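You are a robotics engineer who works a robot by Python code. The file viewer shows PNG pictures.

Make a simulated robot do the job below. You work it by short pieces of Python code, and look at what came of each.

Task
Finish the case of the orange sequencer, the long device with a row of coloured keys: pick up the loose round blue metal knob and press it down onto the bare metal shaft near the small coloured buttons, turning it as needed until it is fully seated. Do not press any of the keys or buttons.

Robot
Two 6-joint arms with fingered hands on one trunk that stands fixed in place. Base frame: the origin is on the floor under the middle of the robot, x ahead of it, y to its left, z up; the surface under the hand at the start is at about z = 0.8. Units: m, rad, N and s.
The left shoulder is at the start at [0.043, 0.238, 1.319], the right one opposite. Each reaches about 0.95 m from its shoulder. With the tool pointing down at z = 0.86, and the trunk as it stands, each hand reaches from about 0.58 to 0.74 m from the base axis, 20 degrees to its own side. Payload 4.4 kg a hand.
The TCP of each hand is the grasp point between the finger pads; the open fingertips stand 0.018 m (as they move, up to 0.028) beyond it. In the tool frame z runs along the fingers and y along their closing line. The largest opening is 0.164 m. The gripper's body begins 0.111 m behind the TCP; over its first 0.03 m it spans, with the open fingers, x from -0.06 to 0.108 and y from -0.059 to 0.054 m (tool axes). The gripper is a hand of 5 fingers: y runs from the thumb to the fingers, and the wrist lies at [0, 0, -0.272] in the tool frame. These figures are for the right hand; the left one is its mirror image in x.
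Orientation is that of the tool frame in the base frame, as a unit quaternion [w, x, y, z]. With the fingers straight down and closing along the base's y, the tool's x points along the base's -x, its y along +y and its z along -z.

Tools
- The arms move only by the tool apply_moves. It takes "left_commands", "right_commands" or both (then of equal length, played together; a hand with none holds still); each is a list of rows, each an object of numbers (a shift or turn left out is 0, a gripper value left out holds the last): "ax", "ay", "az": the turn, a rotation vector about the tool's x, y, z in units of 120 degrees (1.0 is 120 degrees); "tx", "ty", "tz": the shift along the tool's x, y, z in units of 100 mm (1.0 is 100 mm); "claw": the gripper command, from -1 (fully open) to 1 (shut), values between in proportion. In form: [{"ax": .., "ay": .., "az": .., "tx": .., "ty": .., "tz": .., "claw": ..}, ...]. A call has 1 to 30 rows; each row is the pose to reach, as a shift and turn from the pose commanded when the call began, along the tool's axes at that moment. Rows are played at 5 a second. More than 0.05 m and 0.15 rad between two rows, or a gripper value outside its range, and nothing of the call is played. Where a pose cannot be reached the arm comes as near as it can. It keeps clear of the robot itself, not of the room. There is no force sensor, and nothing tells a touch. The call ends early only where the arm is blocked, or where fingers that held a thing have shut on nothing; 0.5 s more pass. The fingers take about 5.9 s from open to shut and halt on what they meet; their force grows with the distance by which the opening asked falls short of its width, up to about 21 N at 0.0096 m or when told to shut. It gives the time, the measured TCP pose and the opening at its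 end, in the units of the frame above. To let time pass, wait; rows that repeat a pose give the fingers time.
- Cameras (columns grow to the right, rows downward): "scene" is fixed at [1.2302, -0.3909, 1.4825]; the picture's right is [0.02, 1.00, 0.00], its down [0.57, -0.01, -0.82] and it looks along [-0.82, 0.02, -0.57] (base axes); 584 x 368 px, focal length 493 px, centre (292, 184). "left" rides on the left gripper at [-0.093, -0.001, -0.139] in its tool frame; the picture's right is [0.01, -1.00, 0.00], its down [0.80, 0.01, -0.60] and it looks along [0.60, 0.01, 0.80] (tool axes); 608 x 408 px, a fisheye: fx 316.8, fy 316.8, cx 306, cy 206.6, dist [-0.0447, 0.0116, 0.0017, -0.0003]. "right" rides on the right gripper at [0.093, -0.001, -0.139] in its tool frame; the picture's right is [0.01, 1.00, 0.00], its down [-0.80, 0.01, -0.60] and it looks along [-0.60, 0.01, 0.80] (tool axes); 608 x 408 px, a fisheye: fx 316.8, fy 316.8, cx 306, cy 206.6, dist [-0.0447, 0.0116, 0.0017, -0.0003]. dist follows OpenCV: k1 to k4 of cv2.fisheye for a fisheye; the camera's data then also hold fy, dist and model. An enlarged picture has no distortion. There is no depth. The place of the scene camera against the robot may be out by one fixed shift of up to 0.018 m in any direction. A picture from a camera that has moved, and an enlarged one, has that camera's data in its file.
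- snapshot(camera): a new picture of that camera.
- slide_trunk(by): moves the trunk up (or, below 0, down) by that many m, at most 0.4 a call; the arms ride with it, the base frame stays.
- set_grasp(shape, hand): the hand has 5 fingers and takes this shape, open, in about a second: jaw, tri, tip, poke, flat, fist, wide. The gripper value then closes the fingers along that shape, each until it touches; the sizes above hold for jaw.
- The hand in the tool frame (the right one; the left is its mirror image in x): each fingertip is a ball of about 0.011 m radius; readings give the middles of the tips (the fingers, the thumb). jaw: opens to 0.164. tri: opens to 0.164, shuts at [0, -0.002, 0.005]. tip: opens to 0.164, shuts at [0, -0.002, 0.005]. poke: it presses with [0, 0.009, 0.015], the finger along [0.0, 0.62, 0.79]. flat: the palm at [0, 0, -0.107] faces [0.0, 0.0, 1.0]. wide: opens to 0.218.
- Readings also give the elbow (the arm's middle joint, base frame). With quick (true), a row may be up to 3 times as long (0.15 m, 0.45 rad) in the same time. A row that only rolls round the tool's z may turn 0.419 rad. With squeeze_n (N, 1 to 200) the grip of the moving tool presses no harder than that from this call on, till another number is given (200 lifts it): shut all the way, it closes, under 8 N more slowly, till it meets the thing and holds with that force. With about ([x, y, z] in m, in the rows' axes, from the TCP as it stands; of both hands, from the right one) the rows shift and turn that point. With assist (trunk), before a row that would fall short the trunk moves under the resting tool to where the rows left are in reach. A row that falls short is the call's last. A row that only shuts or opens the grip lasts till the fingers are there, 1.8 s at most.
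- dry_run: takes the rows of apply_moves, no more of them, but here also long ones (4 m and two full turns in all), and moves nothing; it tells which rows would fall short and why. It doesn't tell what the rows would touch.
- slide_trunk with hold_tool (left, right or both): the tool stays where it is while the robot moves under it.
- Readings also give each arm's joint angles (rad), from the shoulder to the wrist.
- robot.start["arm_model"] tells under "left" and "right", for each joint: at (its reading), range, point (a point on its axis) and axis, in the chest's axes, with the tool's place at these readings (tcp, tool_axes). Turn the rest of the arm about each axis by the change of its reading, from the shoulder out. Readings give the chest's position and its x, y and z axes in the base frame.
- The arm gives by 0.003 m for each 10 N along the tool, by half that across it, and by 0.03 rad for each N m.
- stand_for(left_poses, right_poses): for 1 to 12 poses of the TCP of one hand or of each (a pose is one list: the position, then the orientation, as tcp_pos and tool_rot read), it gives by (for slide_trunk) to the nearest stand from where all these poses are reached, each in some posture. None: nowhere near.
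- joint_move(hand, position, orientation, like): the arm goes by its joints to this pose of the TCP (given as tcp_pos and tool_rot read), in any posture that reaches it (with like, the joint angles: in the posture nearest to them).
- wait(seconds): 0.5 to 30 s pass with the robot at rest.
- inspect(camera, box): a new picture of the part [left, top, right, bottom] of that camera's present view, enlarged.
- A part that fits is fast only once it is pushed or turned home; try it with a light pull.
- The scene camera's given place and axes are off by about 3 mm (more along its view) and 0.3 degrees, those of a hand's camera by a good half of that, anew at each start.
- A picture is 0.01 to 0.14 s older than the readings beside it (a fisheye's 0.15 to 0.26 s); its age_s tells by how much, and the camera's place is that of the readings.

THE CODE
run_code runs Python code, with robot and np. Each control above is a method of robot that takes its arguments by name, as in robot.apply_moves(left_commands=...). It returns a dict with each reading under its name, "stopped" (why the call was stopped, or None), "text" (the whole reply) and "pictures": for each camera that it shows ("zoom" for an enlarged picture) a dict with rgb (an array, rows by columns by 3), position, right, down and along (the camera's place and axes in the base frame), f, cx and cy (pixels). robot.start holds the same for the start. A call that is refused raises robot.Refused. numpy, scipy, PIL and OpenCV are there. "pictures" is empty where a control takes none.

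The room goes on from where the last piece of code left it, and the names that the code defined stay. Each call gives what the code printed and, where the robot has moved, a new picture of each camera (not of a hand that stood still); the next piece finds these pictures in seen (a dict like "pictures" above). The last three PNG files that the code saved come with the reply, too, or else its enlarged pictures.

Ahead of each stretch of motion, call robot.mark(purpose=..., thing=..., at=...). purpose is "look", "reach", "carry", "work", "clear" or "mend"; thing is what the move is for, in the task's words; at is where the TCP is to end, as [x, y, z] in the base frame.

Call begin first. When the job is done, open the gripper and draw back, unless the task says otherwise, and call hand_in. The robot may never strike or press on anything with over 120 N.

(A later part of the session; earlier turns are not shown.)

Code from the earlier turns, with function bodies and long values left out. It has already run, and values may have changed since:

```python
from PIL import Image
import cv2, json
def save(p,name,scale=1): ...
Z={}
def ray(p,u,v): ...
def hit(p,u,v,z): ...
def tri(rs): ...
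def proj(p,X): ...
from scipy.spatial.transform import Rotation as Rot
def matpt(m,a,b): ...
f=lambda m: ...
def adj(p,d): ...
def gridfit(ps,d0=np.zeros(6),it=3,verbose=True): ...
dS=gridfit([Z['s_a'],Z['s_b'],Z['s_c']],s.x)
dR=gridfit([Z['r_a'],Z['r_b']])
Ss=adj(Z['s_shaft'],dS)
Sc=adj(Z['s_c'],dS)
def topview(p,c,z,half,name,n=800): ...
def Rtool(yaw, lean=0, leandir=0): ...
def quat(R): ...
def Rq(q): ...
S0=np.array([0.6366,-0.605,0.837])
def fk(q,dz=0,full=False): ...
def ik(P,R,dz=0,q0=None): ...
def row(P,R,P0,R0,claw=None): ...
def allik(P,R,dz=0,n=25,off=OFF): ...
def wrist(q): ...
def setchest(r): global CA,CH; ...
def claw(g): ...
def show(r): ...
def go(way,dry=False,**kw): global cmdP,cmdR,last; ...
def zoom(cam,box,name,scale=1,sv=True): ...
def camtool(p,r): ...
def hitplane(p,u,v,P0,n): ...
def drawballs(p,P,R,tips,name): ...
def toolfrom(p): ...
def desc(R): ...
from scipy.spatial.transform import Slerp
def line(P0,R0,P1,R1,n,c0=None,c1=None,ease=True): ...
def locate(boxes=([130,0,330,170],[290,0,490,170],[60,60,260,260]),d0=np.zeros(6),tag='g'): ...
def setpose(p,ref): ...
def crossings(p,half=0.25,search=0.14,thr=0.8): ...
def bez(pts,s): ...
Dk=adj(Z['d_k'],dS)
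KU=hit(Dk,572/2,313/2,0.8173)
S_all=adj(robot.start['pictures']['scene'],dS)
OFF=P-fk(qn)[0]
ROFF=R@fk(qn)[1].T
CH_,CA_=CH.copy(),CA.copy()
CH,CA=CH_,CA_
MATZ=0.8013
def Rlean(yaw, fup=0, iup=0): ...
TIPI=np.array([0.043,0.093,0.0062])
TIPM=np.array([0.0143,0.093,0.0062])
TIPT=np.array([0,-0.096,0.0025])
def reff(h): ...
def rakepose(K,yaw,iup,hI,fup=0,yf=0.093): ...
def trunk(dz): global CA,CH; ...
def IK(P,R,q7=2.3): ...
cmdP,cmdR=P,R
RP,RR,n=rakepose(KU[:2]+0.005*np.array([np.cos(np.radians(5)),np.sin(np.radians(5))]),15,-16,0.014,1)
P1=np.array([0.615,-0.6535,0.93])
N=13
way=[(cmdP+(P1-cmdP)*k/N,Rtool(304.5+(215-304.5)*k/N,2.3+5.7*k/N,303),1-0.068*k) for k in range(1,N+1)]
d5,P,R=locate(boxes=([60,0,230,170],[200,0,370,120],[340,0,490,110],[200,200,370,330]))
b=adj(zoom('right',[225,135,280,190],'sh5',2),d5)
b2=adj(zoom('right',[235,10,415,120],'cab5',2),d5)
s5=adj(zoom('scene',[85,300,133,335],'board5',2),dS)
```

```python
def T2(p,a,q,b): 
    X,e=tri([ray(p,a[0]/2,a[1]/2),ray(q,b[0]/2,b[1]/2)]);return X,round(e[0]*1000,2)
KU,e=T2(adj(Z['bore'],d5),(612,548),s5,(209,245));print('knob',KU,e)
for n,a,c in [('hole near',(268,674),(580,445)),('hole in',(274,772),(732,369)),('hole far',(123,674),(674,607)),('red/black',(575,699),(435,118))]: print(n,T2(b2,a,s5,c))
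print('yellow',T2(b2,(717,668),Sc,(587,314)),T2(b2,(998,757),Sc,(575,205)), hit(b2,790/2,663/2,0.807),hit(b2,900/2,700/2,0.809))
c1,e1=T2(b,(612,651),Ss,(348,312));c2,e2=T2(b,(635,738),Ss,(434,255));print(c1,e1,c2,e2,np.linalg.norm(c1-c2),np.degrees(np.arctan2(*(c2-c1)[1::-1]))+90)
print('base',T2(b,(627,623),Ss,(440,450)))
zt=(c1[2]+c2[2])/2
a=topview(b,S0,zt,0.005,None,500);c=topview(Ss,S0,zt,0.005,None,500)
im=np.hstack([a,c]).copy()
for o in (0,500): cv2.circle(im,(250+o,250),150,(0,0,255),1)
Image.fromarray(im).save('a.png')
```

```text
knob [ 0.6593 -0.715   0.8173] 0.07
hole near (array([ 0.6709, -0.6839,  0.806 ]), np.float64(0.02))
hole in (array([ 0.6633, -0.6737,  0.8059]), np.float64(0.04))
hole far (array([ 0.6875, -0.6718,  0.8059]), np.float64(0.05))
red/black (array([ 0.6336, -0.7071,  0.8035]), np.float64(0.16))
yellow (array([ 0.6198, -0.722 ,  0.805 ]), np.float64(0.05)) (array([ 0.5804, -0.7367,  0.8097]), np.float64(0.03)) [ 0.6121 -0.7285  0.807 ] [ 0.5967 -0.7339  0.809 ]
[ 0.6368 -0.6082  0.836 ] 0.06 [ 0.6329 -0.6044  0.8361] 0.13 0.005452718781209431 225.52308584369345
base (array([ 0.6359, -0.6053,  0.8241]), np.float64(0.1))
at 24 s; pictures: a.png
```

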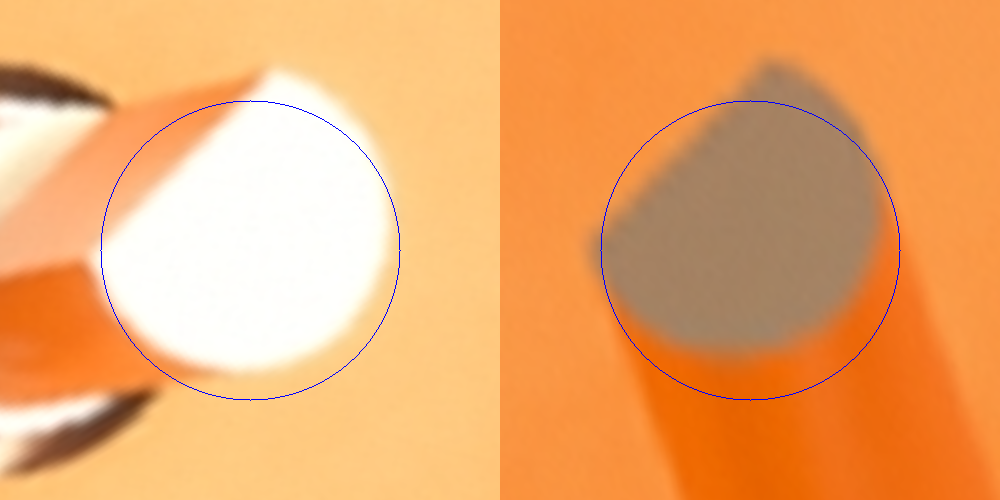

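```python
SH=np.array([0.6359,-0.6053,0.8361])
def dirv(a): return np.array([np.cos(np.radians(a)),np.sin(np.radians(a))])
cmdP,cmdR=P,R
HI=0.0145
RP,RR,n=rakepose(KU[:2]+0.006*dirv(355),15,-16,HI,0.5);print(RP,n)
zt=RR[:,2];le=np.degrees(np.arccos(-zt[2]));ld=np.degrees(np.arctan2(zt[1],zt[0]))%360;print(le,ld,np.degrees(Rot.from_matrix(Rtool(15,le,ld)@RR.T).magnitude()))
robot.mark(purpose='mend',thing='blue knob',at=RP.tolist())
P2=RP+[0,0,0.105];N=26
way=[(cmdP+(P2-cmdP)*k/N,Rtool(215.25+(15-215.25)*k/N,8+(le-8)*k/N,303+(ld-303)*k/N),max(-1,0.116-0.068*k)) for k in range(1,N+1)]
if go(way,dry=True):
    r=go(way)
    if not r['stopped']:
        last=robot.slide_trunk(by=-0.075);setchest(last);print(last['text'])
```

```text
[ 0.5944 -0.7585  0.8328] (245, 156)
16.007606548925853 286.743147072695 0.07027085449600151
right hand would fall short: row 24, 25, 26 (row 24: the arm is stretched; short by 0.005 m and 4.485 rad; the last pose is in reach with the trunk moved by -0.05 m; with assist the robot looks for a place from which the rows are in reach)
right fingertips at the last pose, as now bent (base frame): [[0.629, -0.71, 0.922], [0.636, -0.737, 0.93], [0.643, -0.763, 0.938], [0.65, -0.79, 0.946], [0.545, -0.774, 0.936]]
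at 24 s; pictures: scene
```

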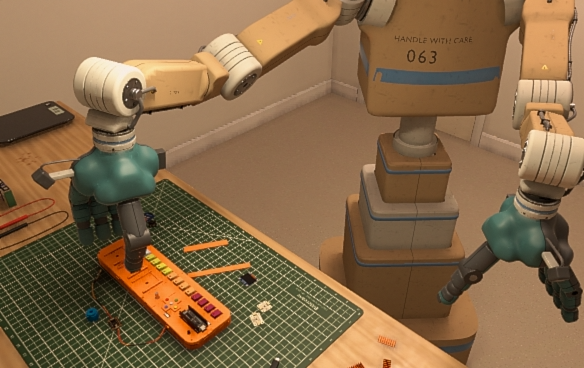

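```python
def rows_of(way):
    rows=[];prev=np.zeros(3)
    for Pw,Rw,c in way:
        d=row(Pw,Rw,cmdP,cmdR,c);a=np.array([d['ax'],d['ay'],d['az']]);m=np.linalg.norm(a)
        if m>1e-6:
            alt=a/m*(m-3)
            if np.linalg.norm(alt-prev)<np.linalg.norm(a-prev): a=alt
        d['ax'],d['ay'],d['az']=map(float,a);prev=a;rows.append(d)
    return rows
def go(way,dry=False,**kw):
    global cmdP,cmdR,last
    rows=rows_of(way)
    if dry:
        t=robot.dry_run(right_commands=rows)['text'];print(t.split('\n')[0]);return 'fall short' not in t
    r=robot.apply_moves(right_commands=rows,**kw); cmdP,cmdR=np.array(way[-1][0]),way[-1][1]; last=r; setchest(r); show(r); return r
P2=RP+np.r_[-0.015*dirv(318),0.115]
way=[(cmdP+(P2-cmdP)*k/N,Rtool(215.25+(15-215.25)*k/N,8+(le-8)*k/N,303+(ld-303)*k/N),max(-1,0.116-0.068*k)) for k in range(1,N+1)]
if go(way,dry=True):
    r=go(way)
    if not r['stopped']:
        last=robot.slide_trunk(by=-0.085);setchest(last);print(last['text'])
```

```text
every row is in reach
t 29.8 stopped None 
 P [0.5819, -0.7513, 0.9493] cmd [ 0.5833 -0.7485  0.9478] 
 rot err deg [ 0.07 -0.23 -0.28] gap 0.163 
 tips [[0.0429, 0.0931, 0.0061], [0.0138, 0.0929, 0.0063], [-0.0142, 0.0926, 0.0057], [-0.0433, 0.0932, 0.0056], [-0.0004, -0.0968, 0.0032]] 
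 q [0.99, 1.045, 0.0, 0.653, -2.662, 1.669, 2.346] chest [0.0203, -0.0051, 1.1832]
["right joints allow a turn about the tool's z of: [0.698, -5.236]"]
time: 31.4
left_tcp_pos: [0.6592, -0.0086, 0.762]
left_tool_rot: [-0.003, -0.002, 1.0, 0.002]
left_finger_gap: 0.1639
left_shape: jaw
left_fingertips: [[-0.0432, 0.0924, 0.0067], [-0.015, 0.0928, 0.0057], [0.014, 0.0929, 0.0062], [0.0429, 0.0931, 0.0059], [0.0001, -0.0971, 0.0038]]
left_joint angles: [1.206, -0.119, 0.0, 0.873, 0.106, -1.913, 2.011]
left_elbow: [0.3666, 0.1276, 0.9609]
right_tcp_pos: [0.5811, -0.7503, 0.8662]
right_tool_rot: [0.114, 0.604, 0.784, -0.08]
right_finger_gap: 0.163
right_shape: tri
right_fingertips: [[0.0429, 0.0931, 0.0061], [0.0138, 0.0929, 0.0063], [-0.0142, 0.0926, 0.0057], [-0.0433, 0.0932, 0.0056], [-0.0004, -0.0968, 0.0032]]
right_joint angles: [0.96, 1.087, 0.0, 0.747, -2.595, 1.702, 2.375]
right_elbow: [0.2757, -0.5133, 1.0513]
trunk travel left (down, up): [-0.352, 0.39]
chest position: [0.0292, -0.0041, 1.0994]
chest axes: [[0.996, 0.0004, -0.0898], [0.0, 1.0, 0.0043], [0.0898, -0.0042, 0.996]]
at 31 s; pictures: scene, right, left
```

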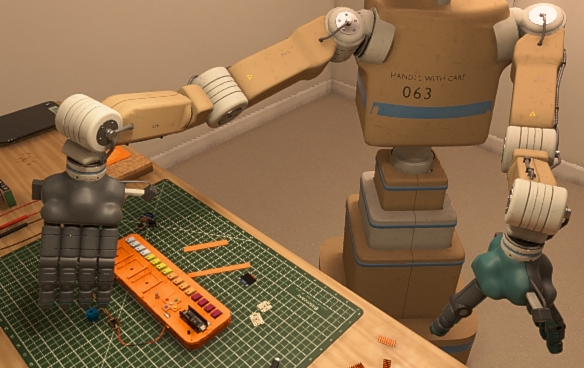

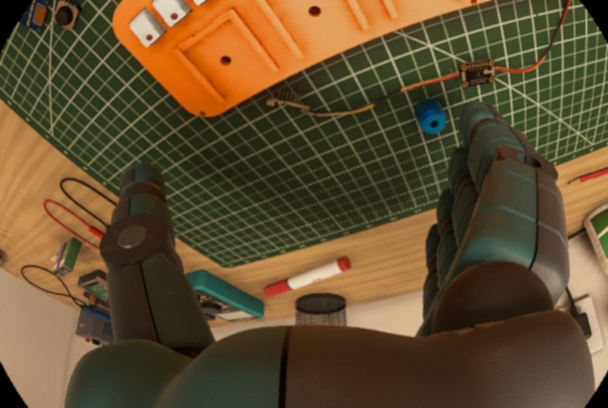

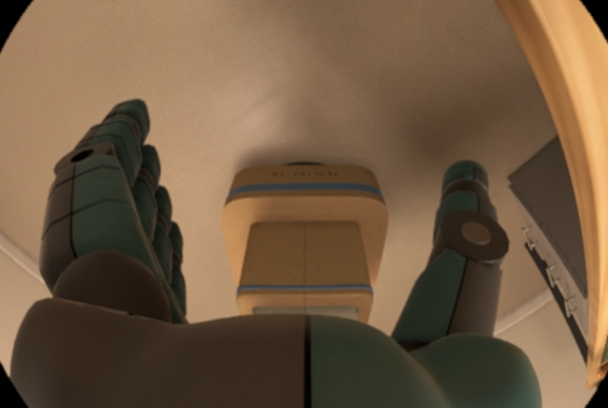

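```python
GB=([170,120,310,260],[290,90,430,230],[400,0,560,110],[30,20,170,160])
d6,P,R=locate(boxes=GB);cmdP,cmdR=P,R
def curve(pts,R0,R1,N,c0=None,c1=None):
    sl=Slerp([0,1],Rot.from_matrix([R0,R1]));w=[]
    for k in range(1,N+1):
        s=(1-np.cos(np.pi*k/N))/2
        w.append((bez(pts,s),sl(min(s,1)).as_matrix(),None if c1 is None else c0+(c1-c0)*k/N))
    return w
way=curve([cmdP,[RP[0],RP[1],cmdP[2]-0.003],[RP[0],RP[1],cmdP[2]-0.012],RP],cmdR,RR,10)
robot.mark(purpose='mend',thing='blue knob',at=RP.tolist())
if go(way,dry=True):
    go(way);d6,P,R=locate(boxes=GB)
    p=adj(zoom('right',[390,70,520,200],'r6',1.5),d6);drawballs(p,P,R,last['right_fingertips'],'a.png')
    p=adj(zoom('scene',[30,270,158,350],'s6',1,False),dS);drawballs(p,P,R,last['right_fingertips'],'b.png')
```

```text
n [112, 72, 64, 79] rms 0.281 d mm/mrad [ 2.04  0.62 -3.25 -0.28  2.03  1.99]
tool [ 0.5825 -0.7489  0.8625] yaw 14.87 fingers-up 0.61 index-up -16.05 | nominal [ 0.5805 -0.7495  0.8658]
every row is in reach
t 33.6 stopped None 
 P [0.5951, -0.7594, 0.8356] cmd [ 0.5944 -0.7585  0.8328] 
 rot err deg [ 0.35  0.17 -0.18] gap 0.163 
 tips [[0.0429, 0.0931, 0.0061], [0.0138, 0.0929, 0.0063], [-0.0142, 0.0926, 0.0057], [-0.0433, 0.0932, 0.0056], [-0.0004, -0.0968, 0.0032]] 
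 q [1.049, 1.037, 0.0, 0.532, -2.679, 1.574, 2.306] chest [0.0315, -0.0042, 1.0975]
["right joints allow a turn about the tool's z of: [0.698, -5.236]"]
n [85, 50, 35, 61] rms 0.301 d mm/mrad [-0.04  1.4  -0.57  0.21  0.29  1.68]
tool [ 0.594  -0.7585  0.8339] yaw 14.84 fingers-up 0.41 index-up -15.79 | nominal [ 0.5939 -0.76    0.8345]
at 34 s; pictures: scene, right, r6.png, a.png, b.png
```

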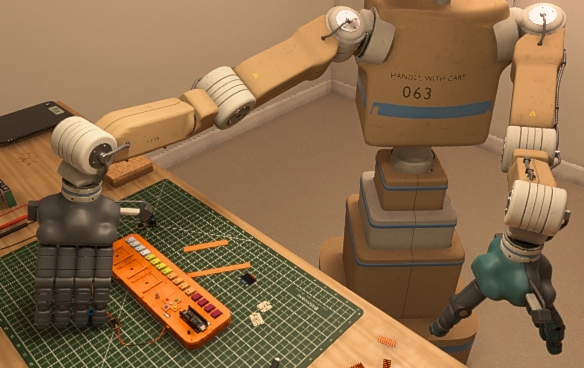

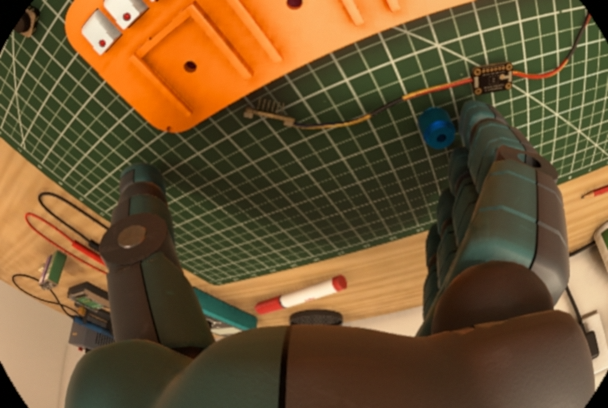

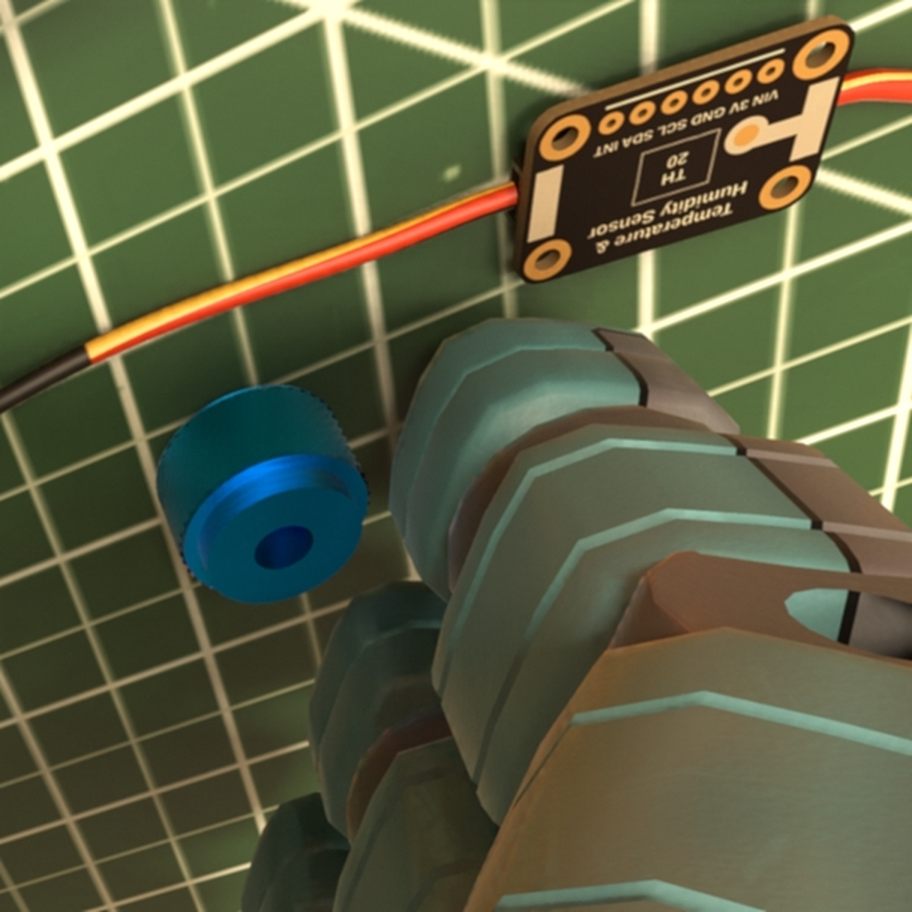

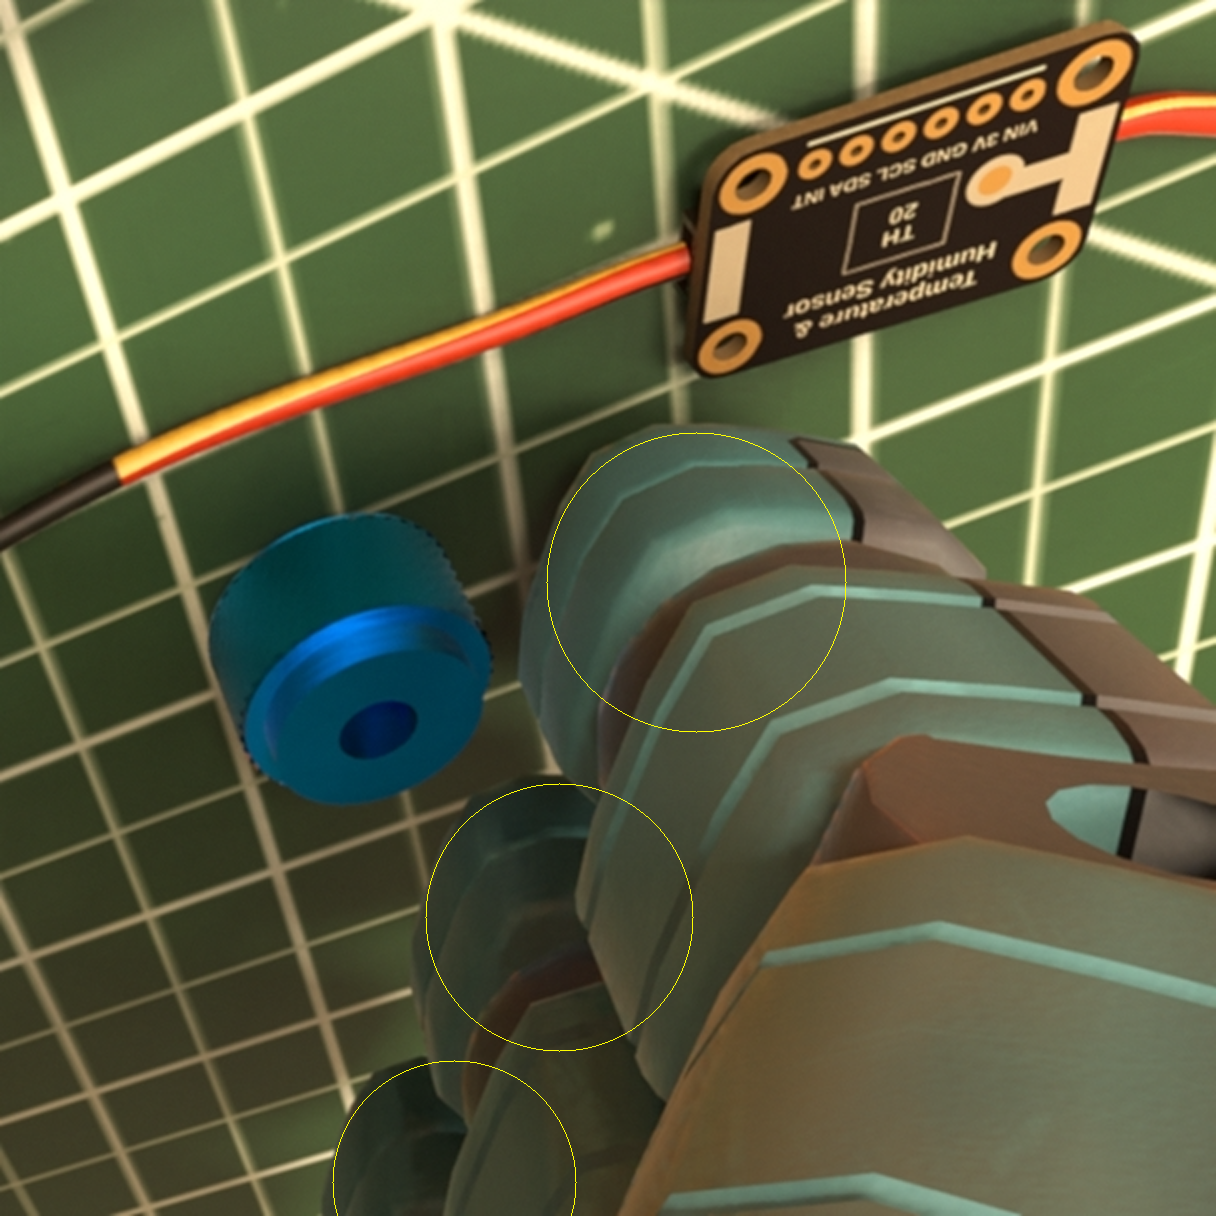

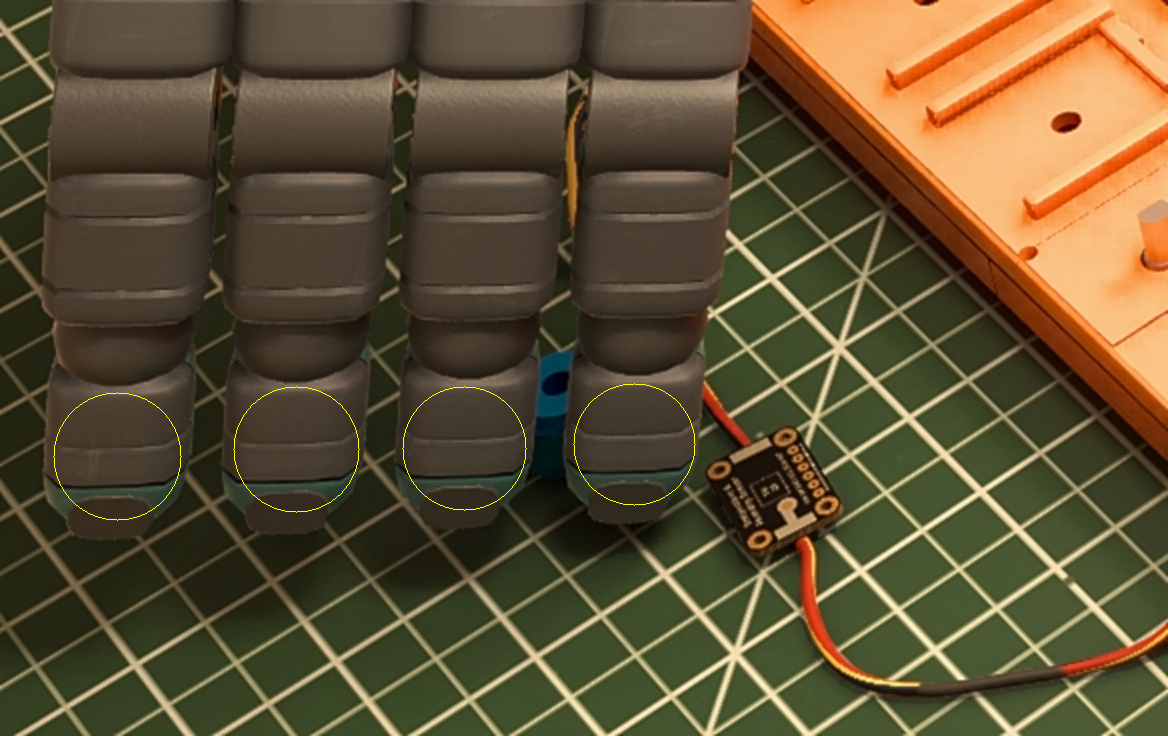

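```python
cmdP,cmdR=P,R
HI=0.0138
Ks=[KU[:2]+0.004*dirv(0),KU[:2]+0.001*dirv(10)]+[KU[:2]+s*dirv(220) for s in (0.002,0.006,0.011,0.016,0.021,0.026,0.031,0.035,0.038,0.04)]
way=[rakepose(K,15,-16,HI,0.5)[:2]+(None,) for K in Ks]
robot.mark(purpose='mend',thing='blue knob',at=way[-1][0].tolist())
if go(way,dry=True):
    go(way);d7,P,R=locate(boxes=GB)
    p=adj(zoom('right',[390,70,520,200],'r7',1,False),d7);drawballs(p,P,R,last['right_fingertips'],'a.png');print(Ks[-1],proj(p,np.r_[Ks[-1],0.8173])*2)
```

```text
every row is in reach
t 37.0 stopped None 
 P [0.5591, -0.7859, 0.8321] cmd [ 0.5582 -0.7838  0.8321] 
 rot err deg [ 0.29 -0.22  0.05] gap 0.163 
 tips [[0.0429, 0.0931, 0.0061], [0.0138, 0.0929, 0.0063], [-0.0142, 0.0926, 0.0057], [-0.0433, 0.0932, 0.0056], [-0.0004, -0.0968, 0.0032]] 
 q [0.908, 1.117, 0.0, 0.658, -2.55, 1.597, 2.309] chest [0.0313, -0.0044, 1.0975]
["right joints allow a turn about the tool's z of: [0.698, -5.236]"]
n [75, 51, 37, 57] rms 0.331 d mm/mrad [-1.28  1.99 -0.81 -1.97 -0.74  2.06]
tool [ 0.5574 -0.7836  0.8315] yaw 15.00 fingers-up 0.74 index-up -15.92 | nominal [ 0.5583 -0.7855  0.832 ]
[ 0.6286 -0.7407] [442.5864 770.3697]
at 37 s; pictures: scene, right, a.png
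```

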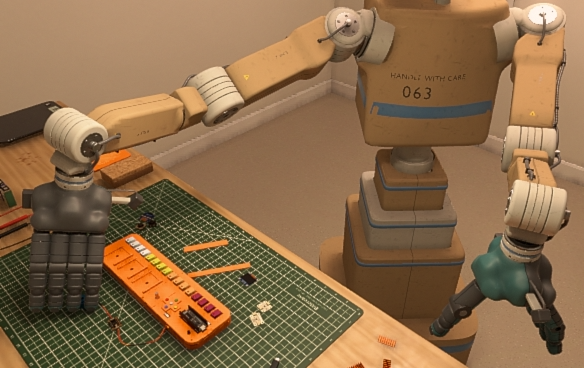

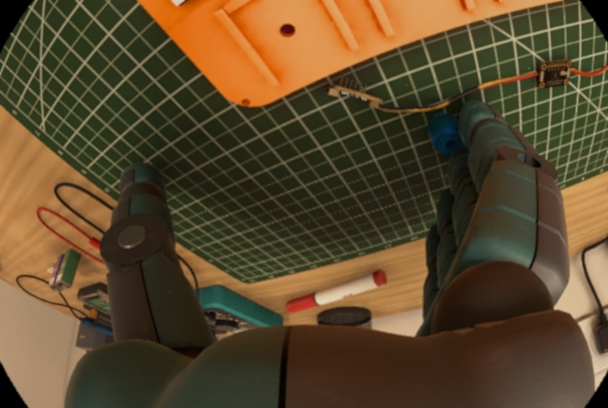

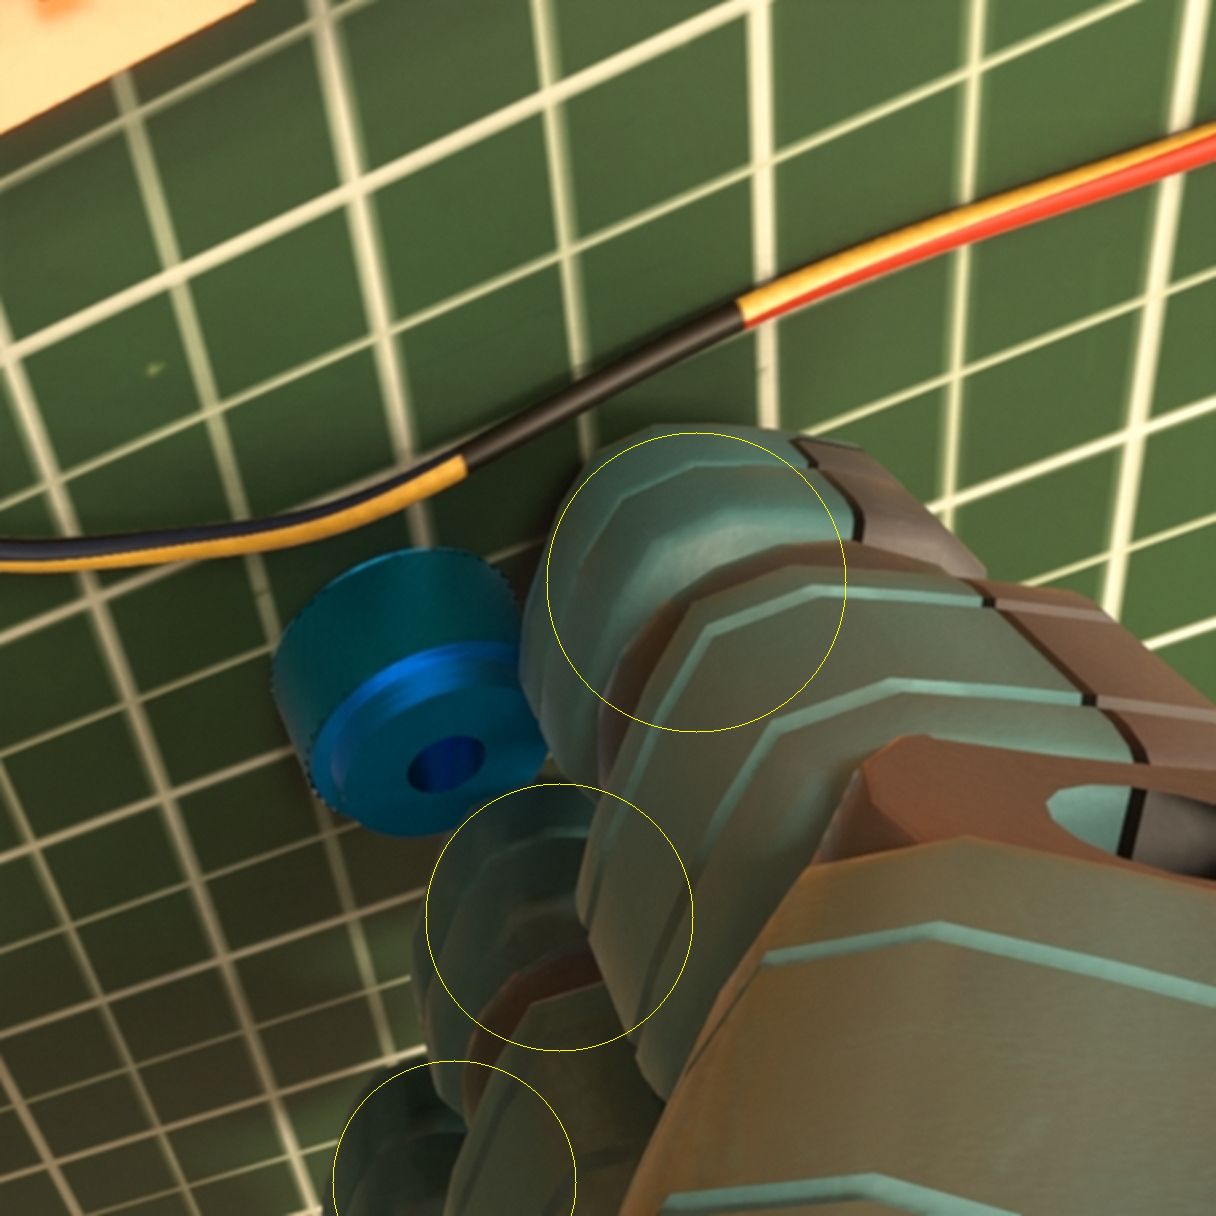

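```python
Ra=adj(Z['r_a'],dR)
blk=[hit(Ra,u/2,v/2,0.825)[:2] for u,v in ((298,468),(845,0),(68,195))];print(blk)
cmdP,cmdR=P,R
N=28;way=[];Kc=[Ks[-1],Ks[-1]+0.075*dirv(221),[0.53,-0.795],[0.448,-0.795]]
for k in range(1,N+1):
    u=k/N;s=u-0.6*np.sin(2*np.pi*u)/(2*np.pi)
    K=bez(Kc,s);yaw=np.interp(s,[0,0.15,0.6,1],[15,15,6,6])
    Pw,Rw,n=rakepose(K,yaw,-16,HI,0.5);way.append((Pw,Rw,None))
    dK=bez(Kc,min(s+0.01,1))-bez(Kc,s-0.01)
    if k%3==1: print(K.round(3),round(np.degrees(np.arctan2(dK[1],dK[0]))%360),n,'index',(Pw+Rw@TIPI).round(3),'thumb',(Pw+Rw@TIPT).round(3))
def segd(p,a,b):
    t=np.clip((p-a)@(b-a)/((b-a)@(b-a)),0,1);return np.linalg.norm(p-a-t*(b-a))
dmin=min(min(segd((w[0]+w[1]@TIPT)[:2],blk[0],b) for b in blk[1:]) for w in way);print('thumb-block',dmin)
robot.mark(purpose='mend',thing='blue knob',at=way[-1][0].tolist())
if dmin>0.028 and go(way,dry=True):
    go(way);d8,P,R=locate(boxes=([280,0,420,120],[330,70,460,200],[400,0,560,110]))
    p=adj(zoom('right',[390,70,520,200],'r8',1,False),d8);drawballs(p,P,R,last['right_fingertips'],'a.png');print(proj(p,np.r_[Kc[-1],0.8173])*2)
```

```text
[array([ 0.2642, -0.7855]), array([ 0.1897, -0.7106]), array([ 0.2199, -0.8294])]
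[ 0.626 -0.743] 220 (244, 156) index [ 0.636 -0.724  0.815] thumb [ 0.463 -0.811  0.829]
[ 0.617 -0.75 ] 218 (244, 156) index [ 0.627 -0.731  0.815] thumb [ 0.454 -0.819  0.829]
[ 0.603 -0.761] 214 (244, 156) index [ 0.613 -0.741  0.815] thumb [ 0.44  -0.829  0.829]
[ 0.583 -0.773] 207 (242, 153) index [ 0.593 -0.754  0.815] thumb [ 0.417 -0.834  0.829]
[ 0.557 -0.784] 198 (238, 150) index [ 0.569 -0.765  0.815] thumb [ 0.388 -0.835  0.829]
[ 0.528 -0.79 ] 189 (235, 147) index [ 0.541 -0.773  0.815] thumb [ 0.357 -0.833  0.829]
[ 0.5   -0.794] 184 (235, 147) index [ 0.512 -0.776  0.815] thumb [ 0.328 -0.836  0.829]
[ 0.476 -0.795] 181 (235, 147) index [ 0.488 -0.777  0.815] thumb [ 0.305 -0.837  0.829]
[ 0.459 -0.795] 180 (235, 147) index [ 0.472 -0.777  0.815] thumb [ 0.288 -0.837  0.829]
[ 0.448 -0.795] 180 (235, 147) index [ 0.46  -0.777  0.815] thumb [ 0.276 -0.837  0.829]
thumb-block 0.04531680261518674
every row is in reach
t 43.0 stopped None 
 P [0.374, -0.829, 0.8338] cmd [ 0.3718 -0.8265  0.8321] 
 rot err deg [-0.22  0.11  0.03] gap 0.163 
 tips [[0.0429, 0.0931, 0.0061], [0.0138, 0.0929, 0.0063], [-0.0142, 0.0926, 0.0057], [-0.0433, 0.0932, 0.0056], [-0.0004, -0.0968, 0.0032]] 
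 q [-0.073, 1.676, 0.0, 1.197, -1.67, 1.323, 2.69] chest [0.0282, -0.0057, 1.0982]
["right joints allow a turn about the tool's z of: [0.349, -5.585]"]
n [13, 25, 50] rms 0.241 d mm/mrad [ 0.13  1.8  -2.64 -3.83 -1.89  1.64]
tool [ 0.3736 -0.8265  0.8313] yaw 6.04 fingers-up 0.42 index-up -16.22 | nominal [ 0.3731 -0.8279  0.8334]
[418.0119 770.0526]
at 43 s; pictures: scene, right, a.png
```

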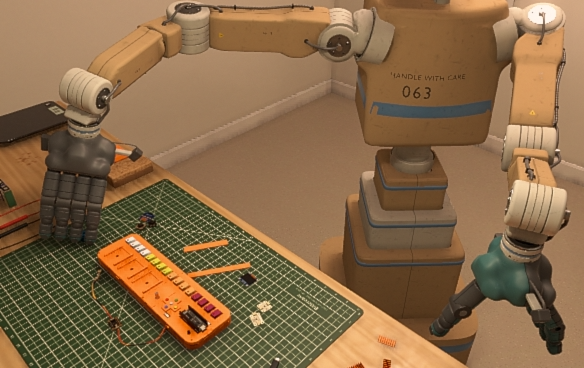

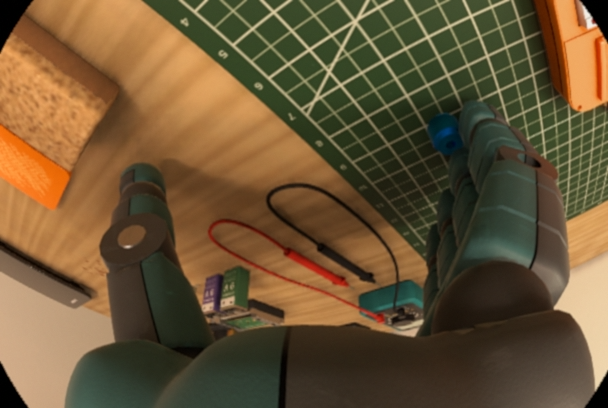

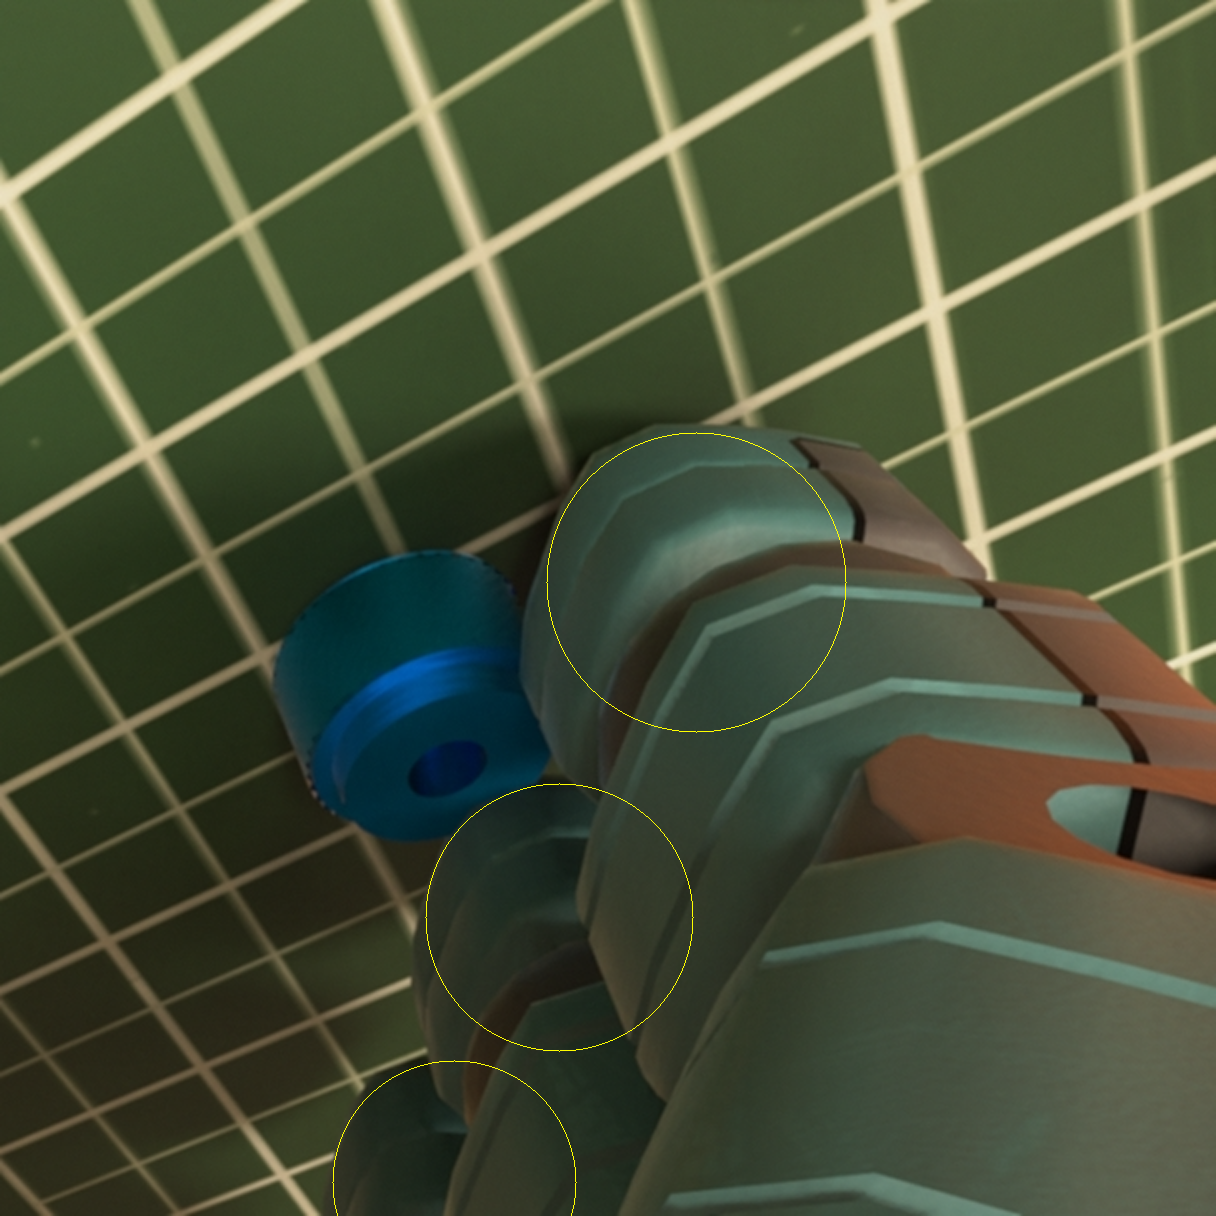

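```python
KU=hit(p,448/2,768/2,0.8173);print(KU)
cmdP,cmdR=P,R
def yfing(g): return 0.011+g/2
def poseG(Gxy,h,yaw,fup,iup,g):
    # place the middle groove (mid of the two middle finger centres) at Gxy, height h over the mat
    R=Rlean(yaw,fup,iup);return np.r_[Gxy,MATZ+h]-R@[0,yfing(g),0.0065],R
G0=cmdP+cmdR@[0,0.093,0.0065];YA=6;ey=dirv(YA);ex=dirv(YA+90)
g0=np.array([(G0[:2]-KU[:2])@ex,(G0[:2]-KU[:2])@ey]);print(g0,G0[2]-MATZ)
N=18;way=[]
for k in range(1,N+1):
    u=k/N;s=np.clip((k-1)/15,0,1);sm=s-0.5*np.sin(2*np.pi*s)/(2*np.pi)
    gy=np.interp(k,[0,3,15,18],[g0[1],0.029,0.029,0.0215]);gx=g0[0]*(1-np.clip((k-2)/13,0,1))
    iup=-16*(1-sm);g=0.164-(0.164-0.09)*s
    h=np.interp(k,[0,3,15,18],[0.0135,0.017,0.017,0.0148])+0.043*np.sin(np.radians(-iup))
    Pw,Rw=poseG(KU[:2]+gx*ex+gy*ey,h,YA,0.5-3.5*sm,iup,g);way.append((Pw,Rw,claw(g)))
robot.mark(purpose='mend',thing='blue knob',at=way[-1][0].tolist())
GB=([200,0,340,130],[300,0,440,100],[400,0,560,110],[220,80,340,200])
if go(way,dry=True):
    go(way);d9,P,R=locate(boxes=GB)
    p=adj(zoom('right',[320,100,460,240],'r9',1,False),d9);drawballs(p,P,R,last['right_fingertips'],'a.png');print(proj(p,KU)*2)
    c=proj(S_all,KU);q=adj(zoom('scene',[c[0]-48,c[1]-30,c[0]+48,c[1]+30],'s9',1,False),dS);drawballs(q,P,R,last['right_fingertips'],'b.png')
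```

```text
[ 0.4503 -0.7945  0.8173]
[-0.0256  0.0134] 0.024430435880819168
every row is in reach
t 47.2 stopped None 
 P [0.4174, -0.7997, 0.8275] cmd [ 0.4164 -0.7981  0.8255] 
 rot err deg [ 0.25 -0.15  0.08] gap 0.0893 
 tips [[0.0433, 0.0548, 0.0069], [0.0146, 0.0552, 0.0073], [-0.0137, 0.0551, 0.0066], [-0.0431, 0.0553, 0.0069], [0.0005, -0.0592, 0.0044]] 
 q [0.668, 1.325, 0.0, 0.661, -2.157, 1.796, 2.335] chest [0.03, -0.0051, 1.0987]
["right joints allow a turn about the tool's z of: [0.698, -5.236]"]
n [14, 15, 8, 12] rms 0.391 d mm/mrad [ 0.03  0.6  -1.48 -0.46  1.09  2.59]
tool [ 0.4164 -0.7983  0.8257] yaw 6.16 fingers-up -2.96 index-up 0.19 | nominal [ 0.4163 -0.7988  0.8272]
[361.6768 755.0413]
at 47 s; pictures: scene, right, a.png, b.png
```

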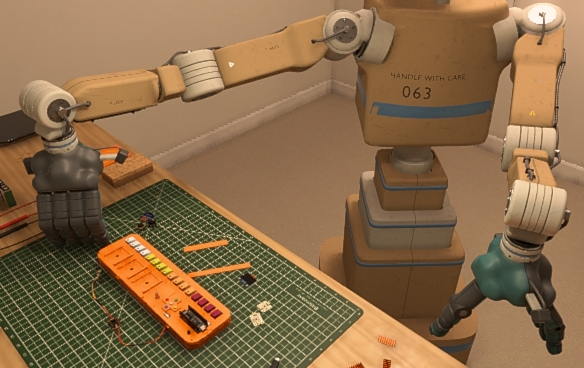

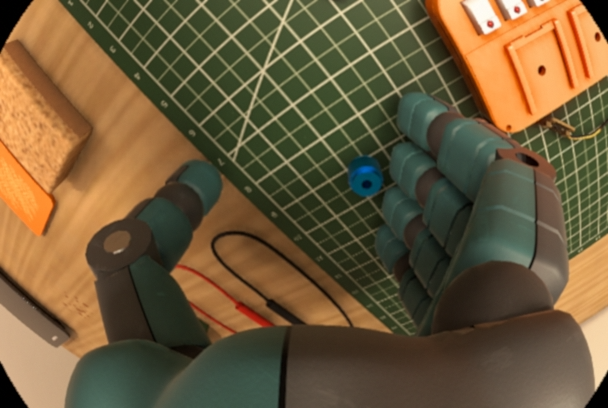

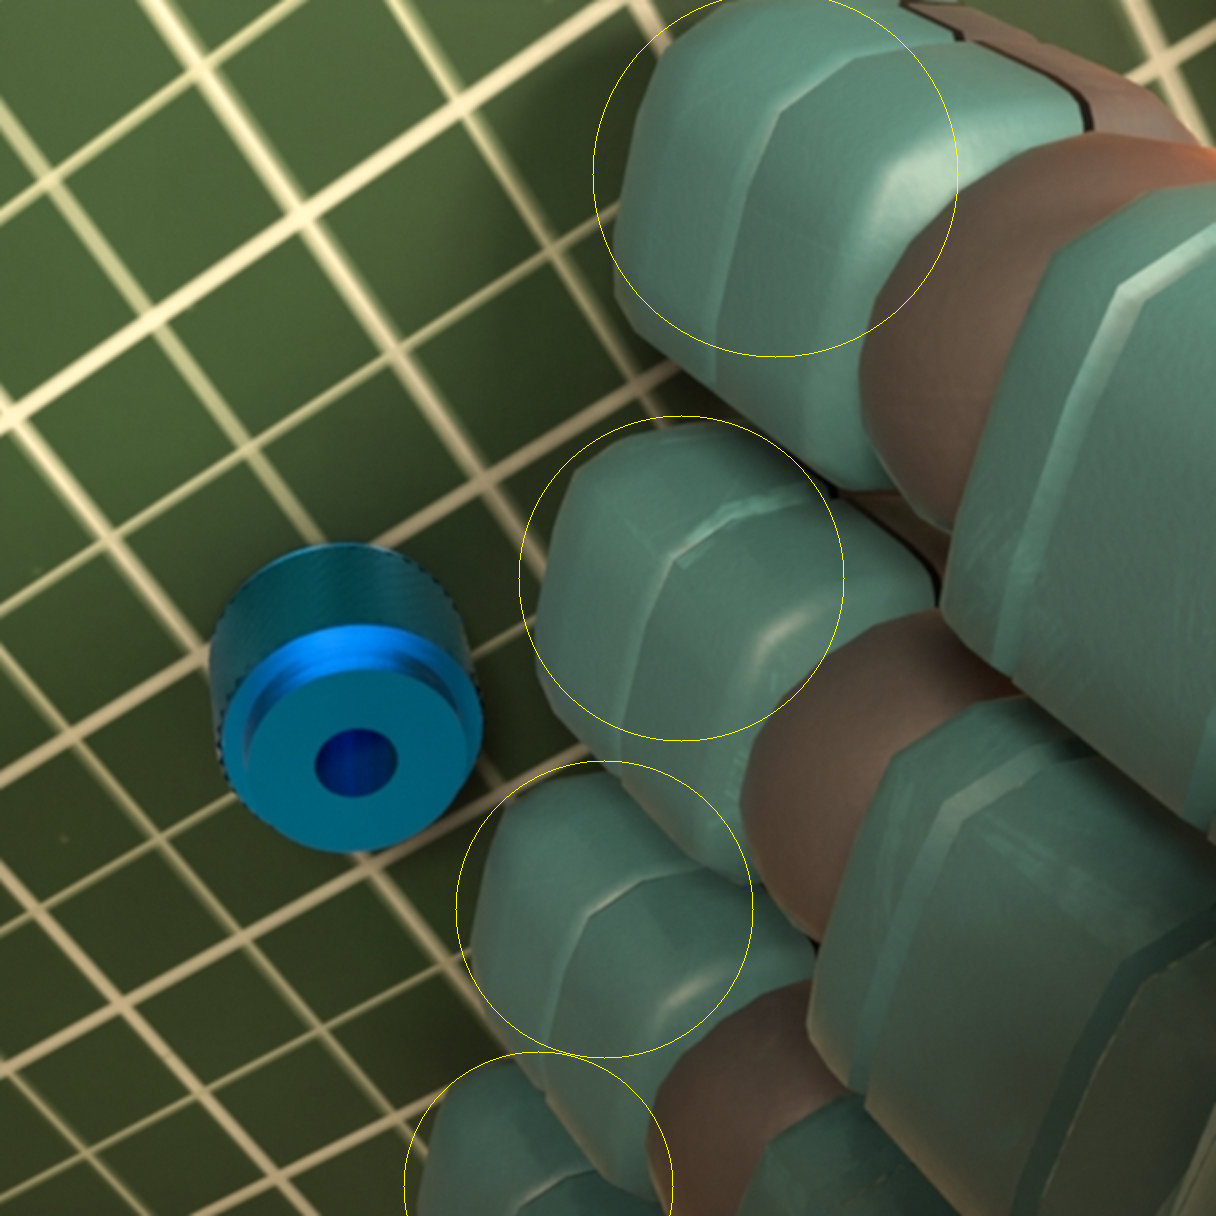

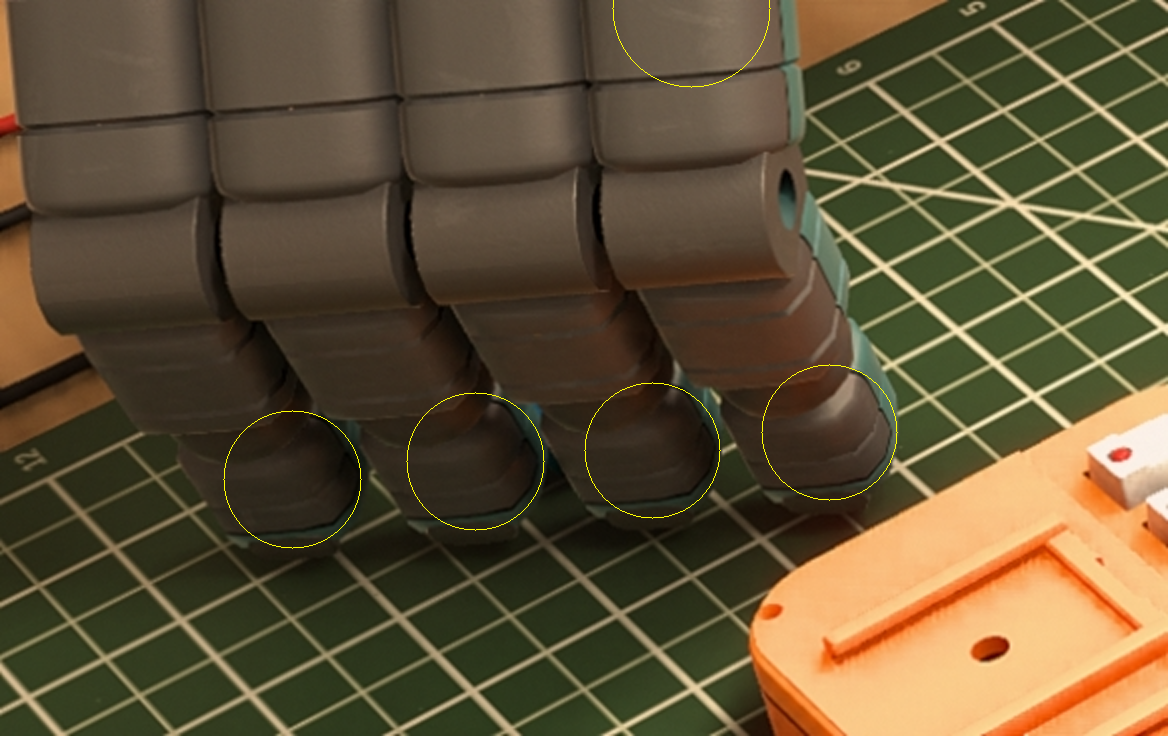

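```python
KU=hit(p,356/2,763/2,0.8173);print(KU)
cmdP,cmdR=P,R
def pg(y,h,x=0): return poseG(KU[:2]+y*1e-3*ey+x*1e-3*ex,h*1e-3,YA,-3,0,0.09)+(None,)
way=[pg(20,13.6),pg(18,13.1),pg(16,13.1),pg(14,13.1),pg(12.8,13.1)]
piv=12.8-26.3
for ph in np.radians(np.linspace(5,64,13)):
    h=13.1-5.5*ph
    way.append(pg(piv+26.3*np.cos(ph)-h*np.sin(ph),26.3*np.sin(ph)+h*np.cos(ph)))
robot.mark(purpose='mend',thing='blue knob',at=way[-1][0].tolist())
if go(way,dry=True):
    go(way);d10,P,R=locate(boxes=GB)
    p=adj(zoom('right',[300,90,440,230],'r10',1,False),d10);drawballs(p,P,R,last['right_fingertips'],'a.png')
```

```text
[ 0.4501 -0.7952  0.8173]
every row is in reach
t 51.1 stopped None 
 P [0.3878, -0.8037, 0.8399] cmd [ 0.3866 -0.8019  0.8374] 
 rot err deg [ 0.17 -0.23  0.16] gap 0.0897 
 tips [[0.0431, 0.0556, 0.0077], [0.0134, 0.0559, 0.0072], [-0.0143, 0.0558, 0.0078], [-0.0424, 0.0558, 0.0063], [0.0005, -0.0592, 0.0044]] 
 q [0.506, 1.414, 0.0, 0.782, -1.981, 1.789, 2.386] chest [0.0297, -0.005, 1.0987]
["right joints allow a turn about the tool's z of: [0.524, -5.236]"]
n [16, 17, 21, 6] rms 0.431 d mm/mrad [ 0.88  2.68 -1.38 -1.83  0.23  2.18]
tool [ 0.3885 -0.8015  0.8381] yaw 6.11 fingers-up -2.88 index-up 0.07 | nominal [ 0.3875 -0.8039  0.8393]
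at 51 s; pictures: scene, right, a.png
```

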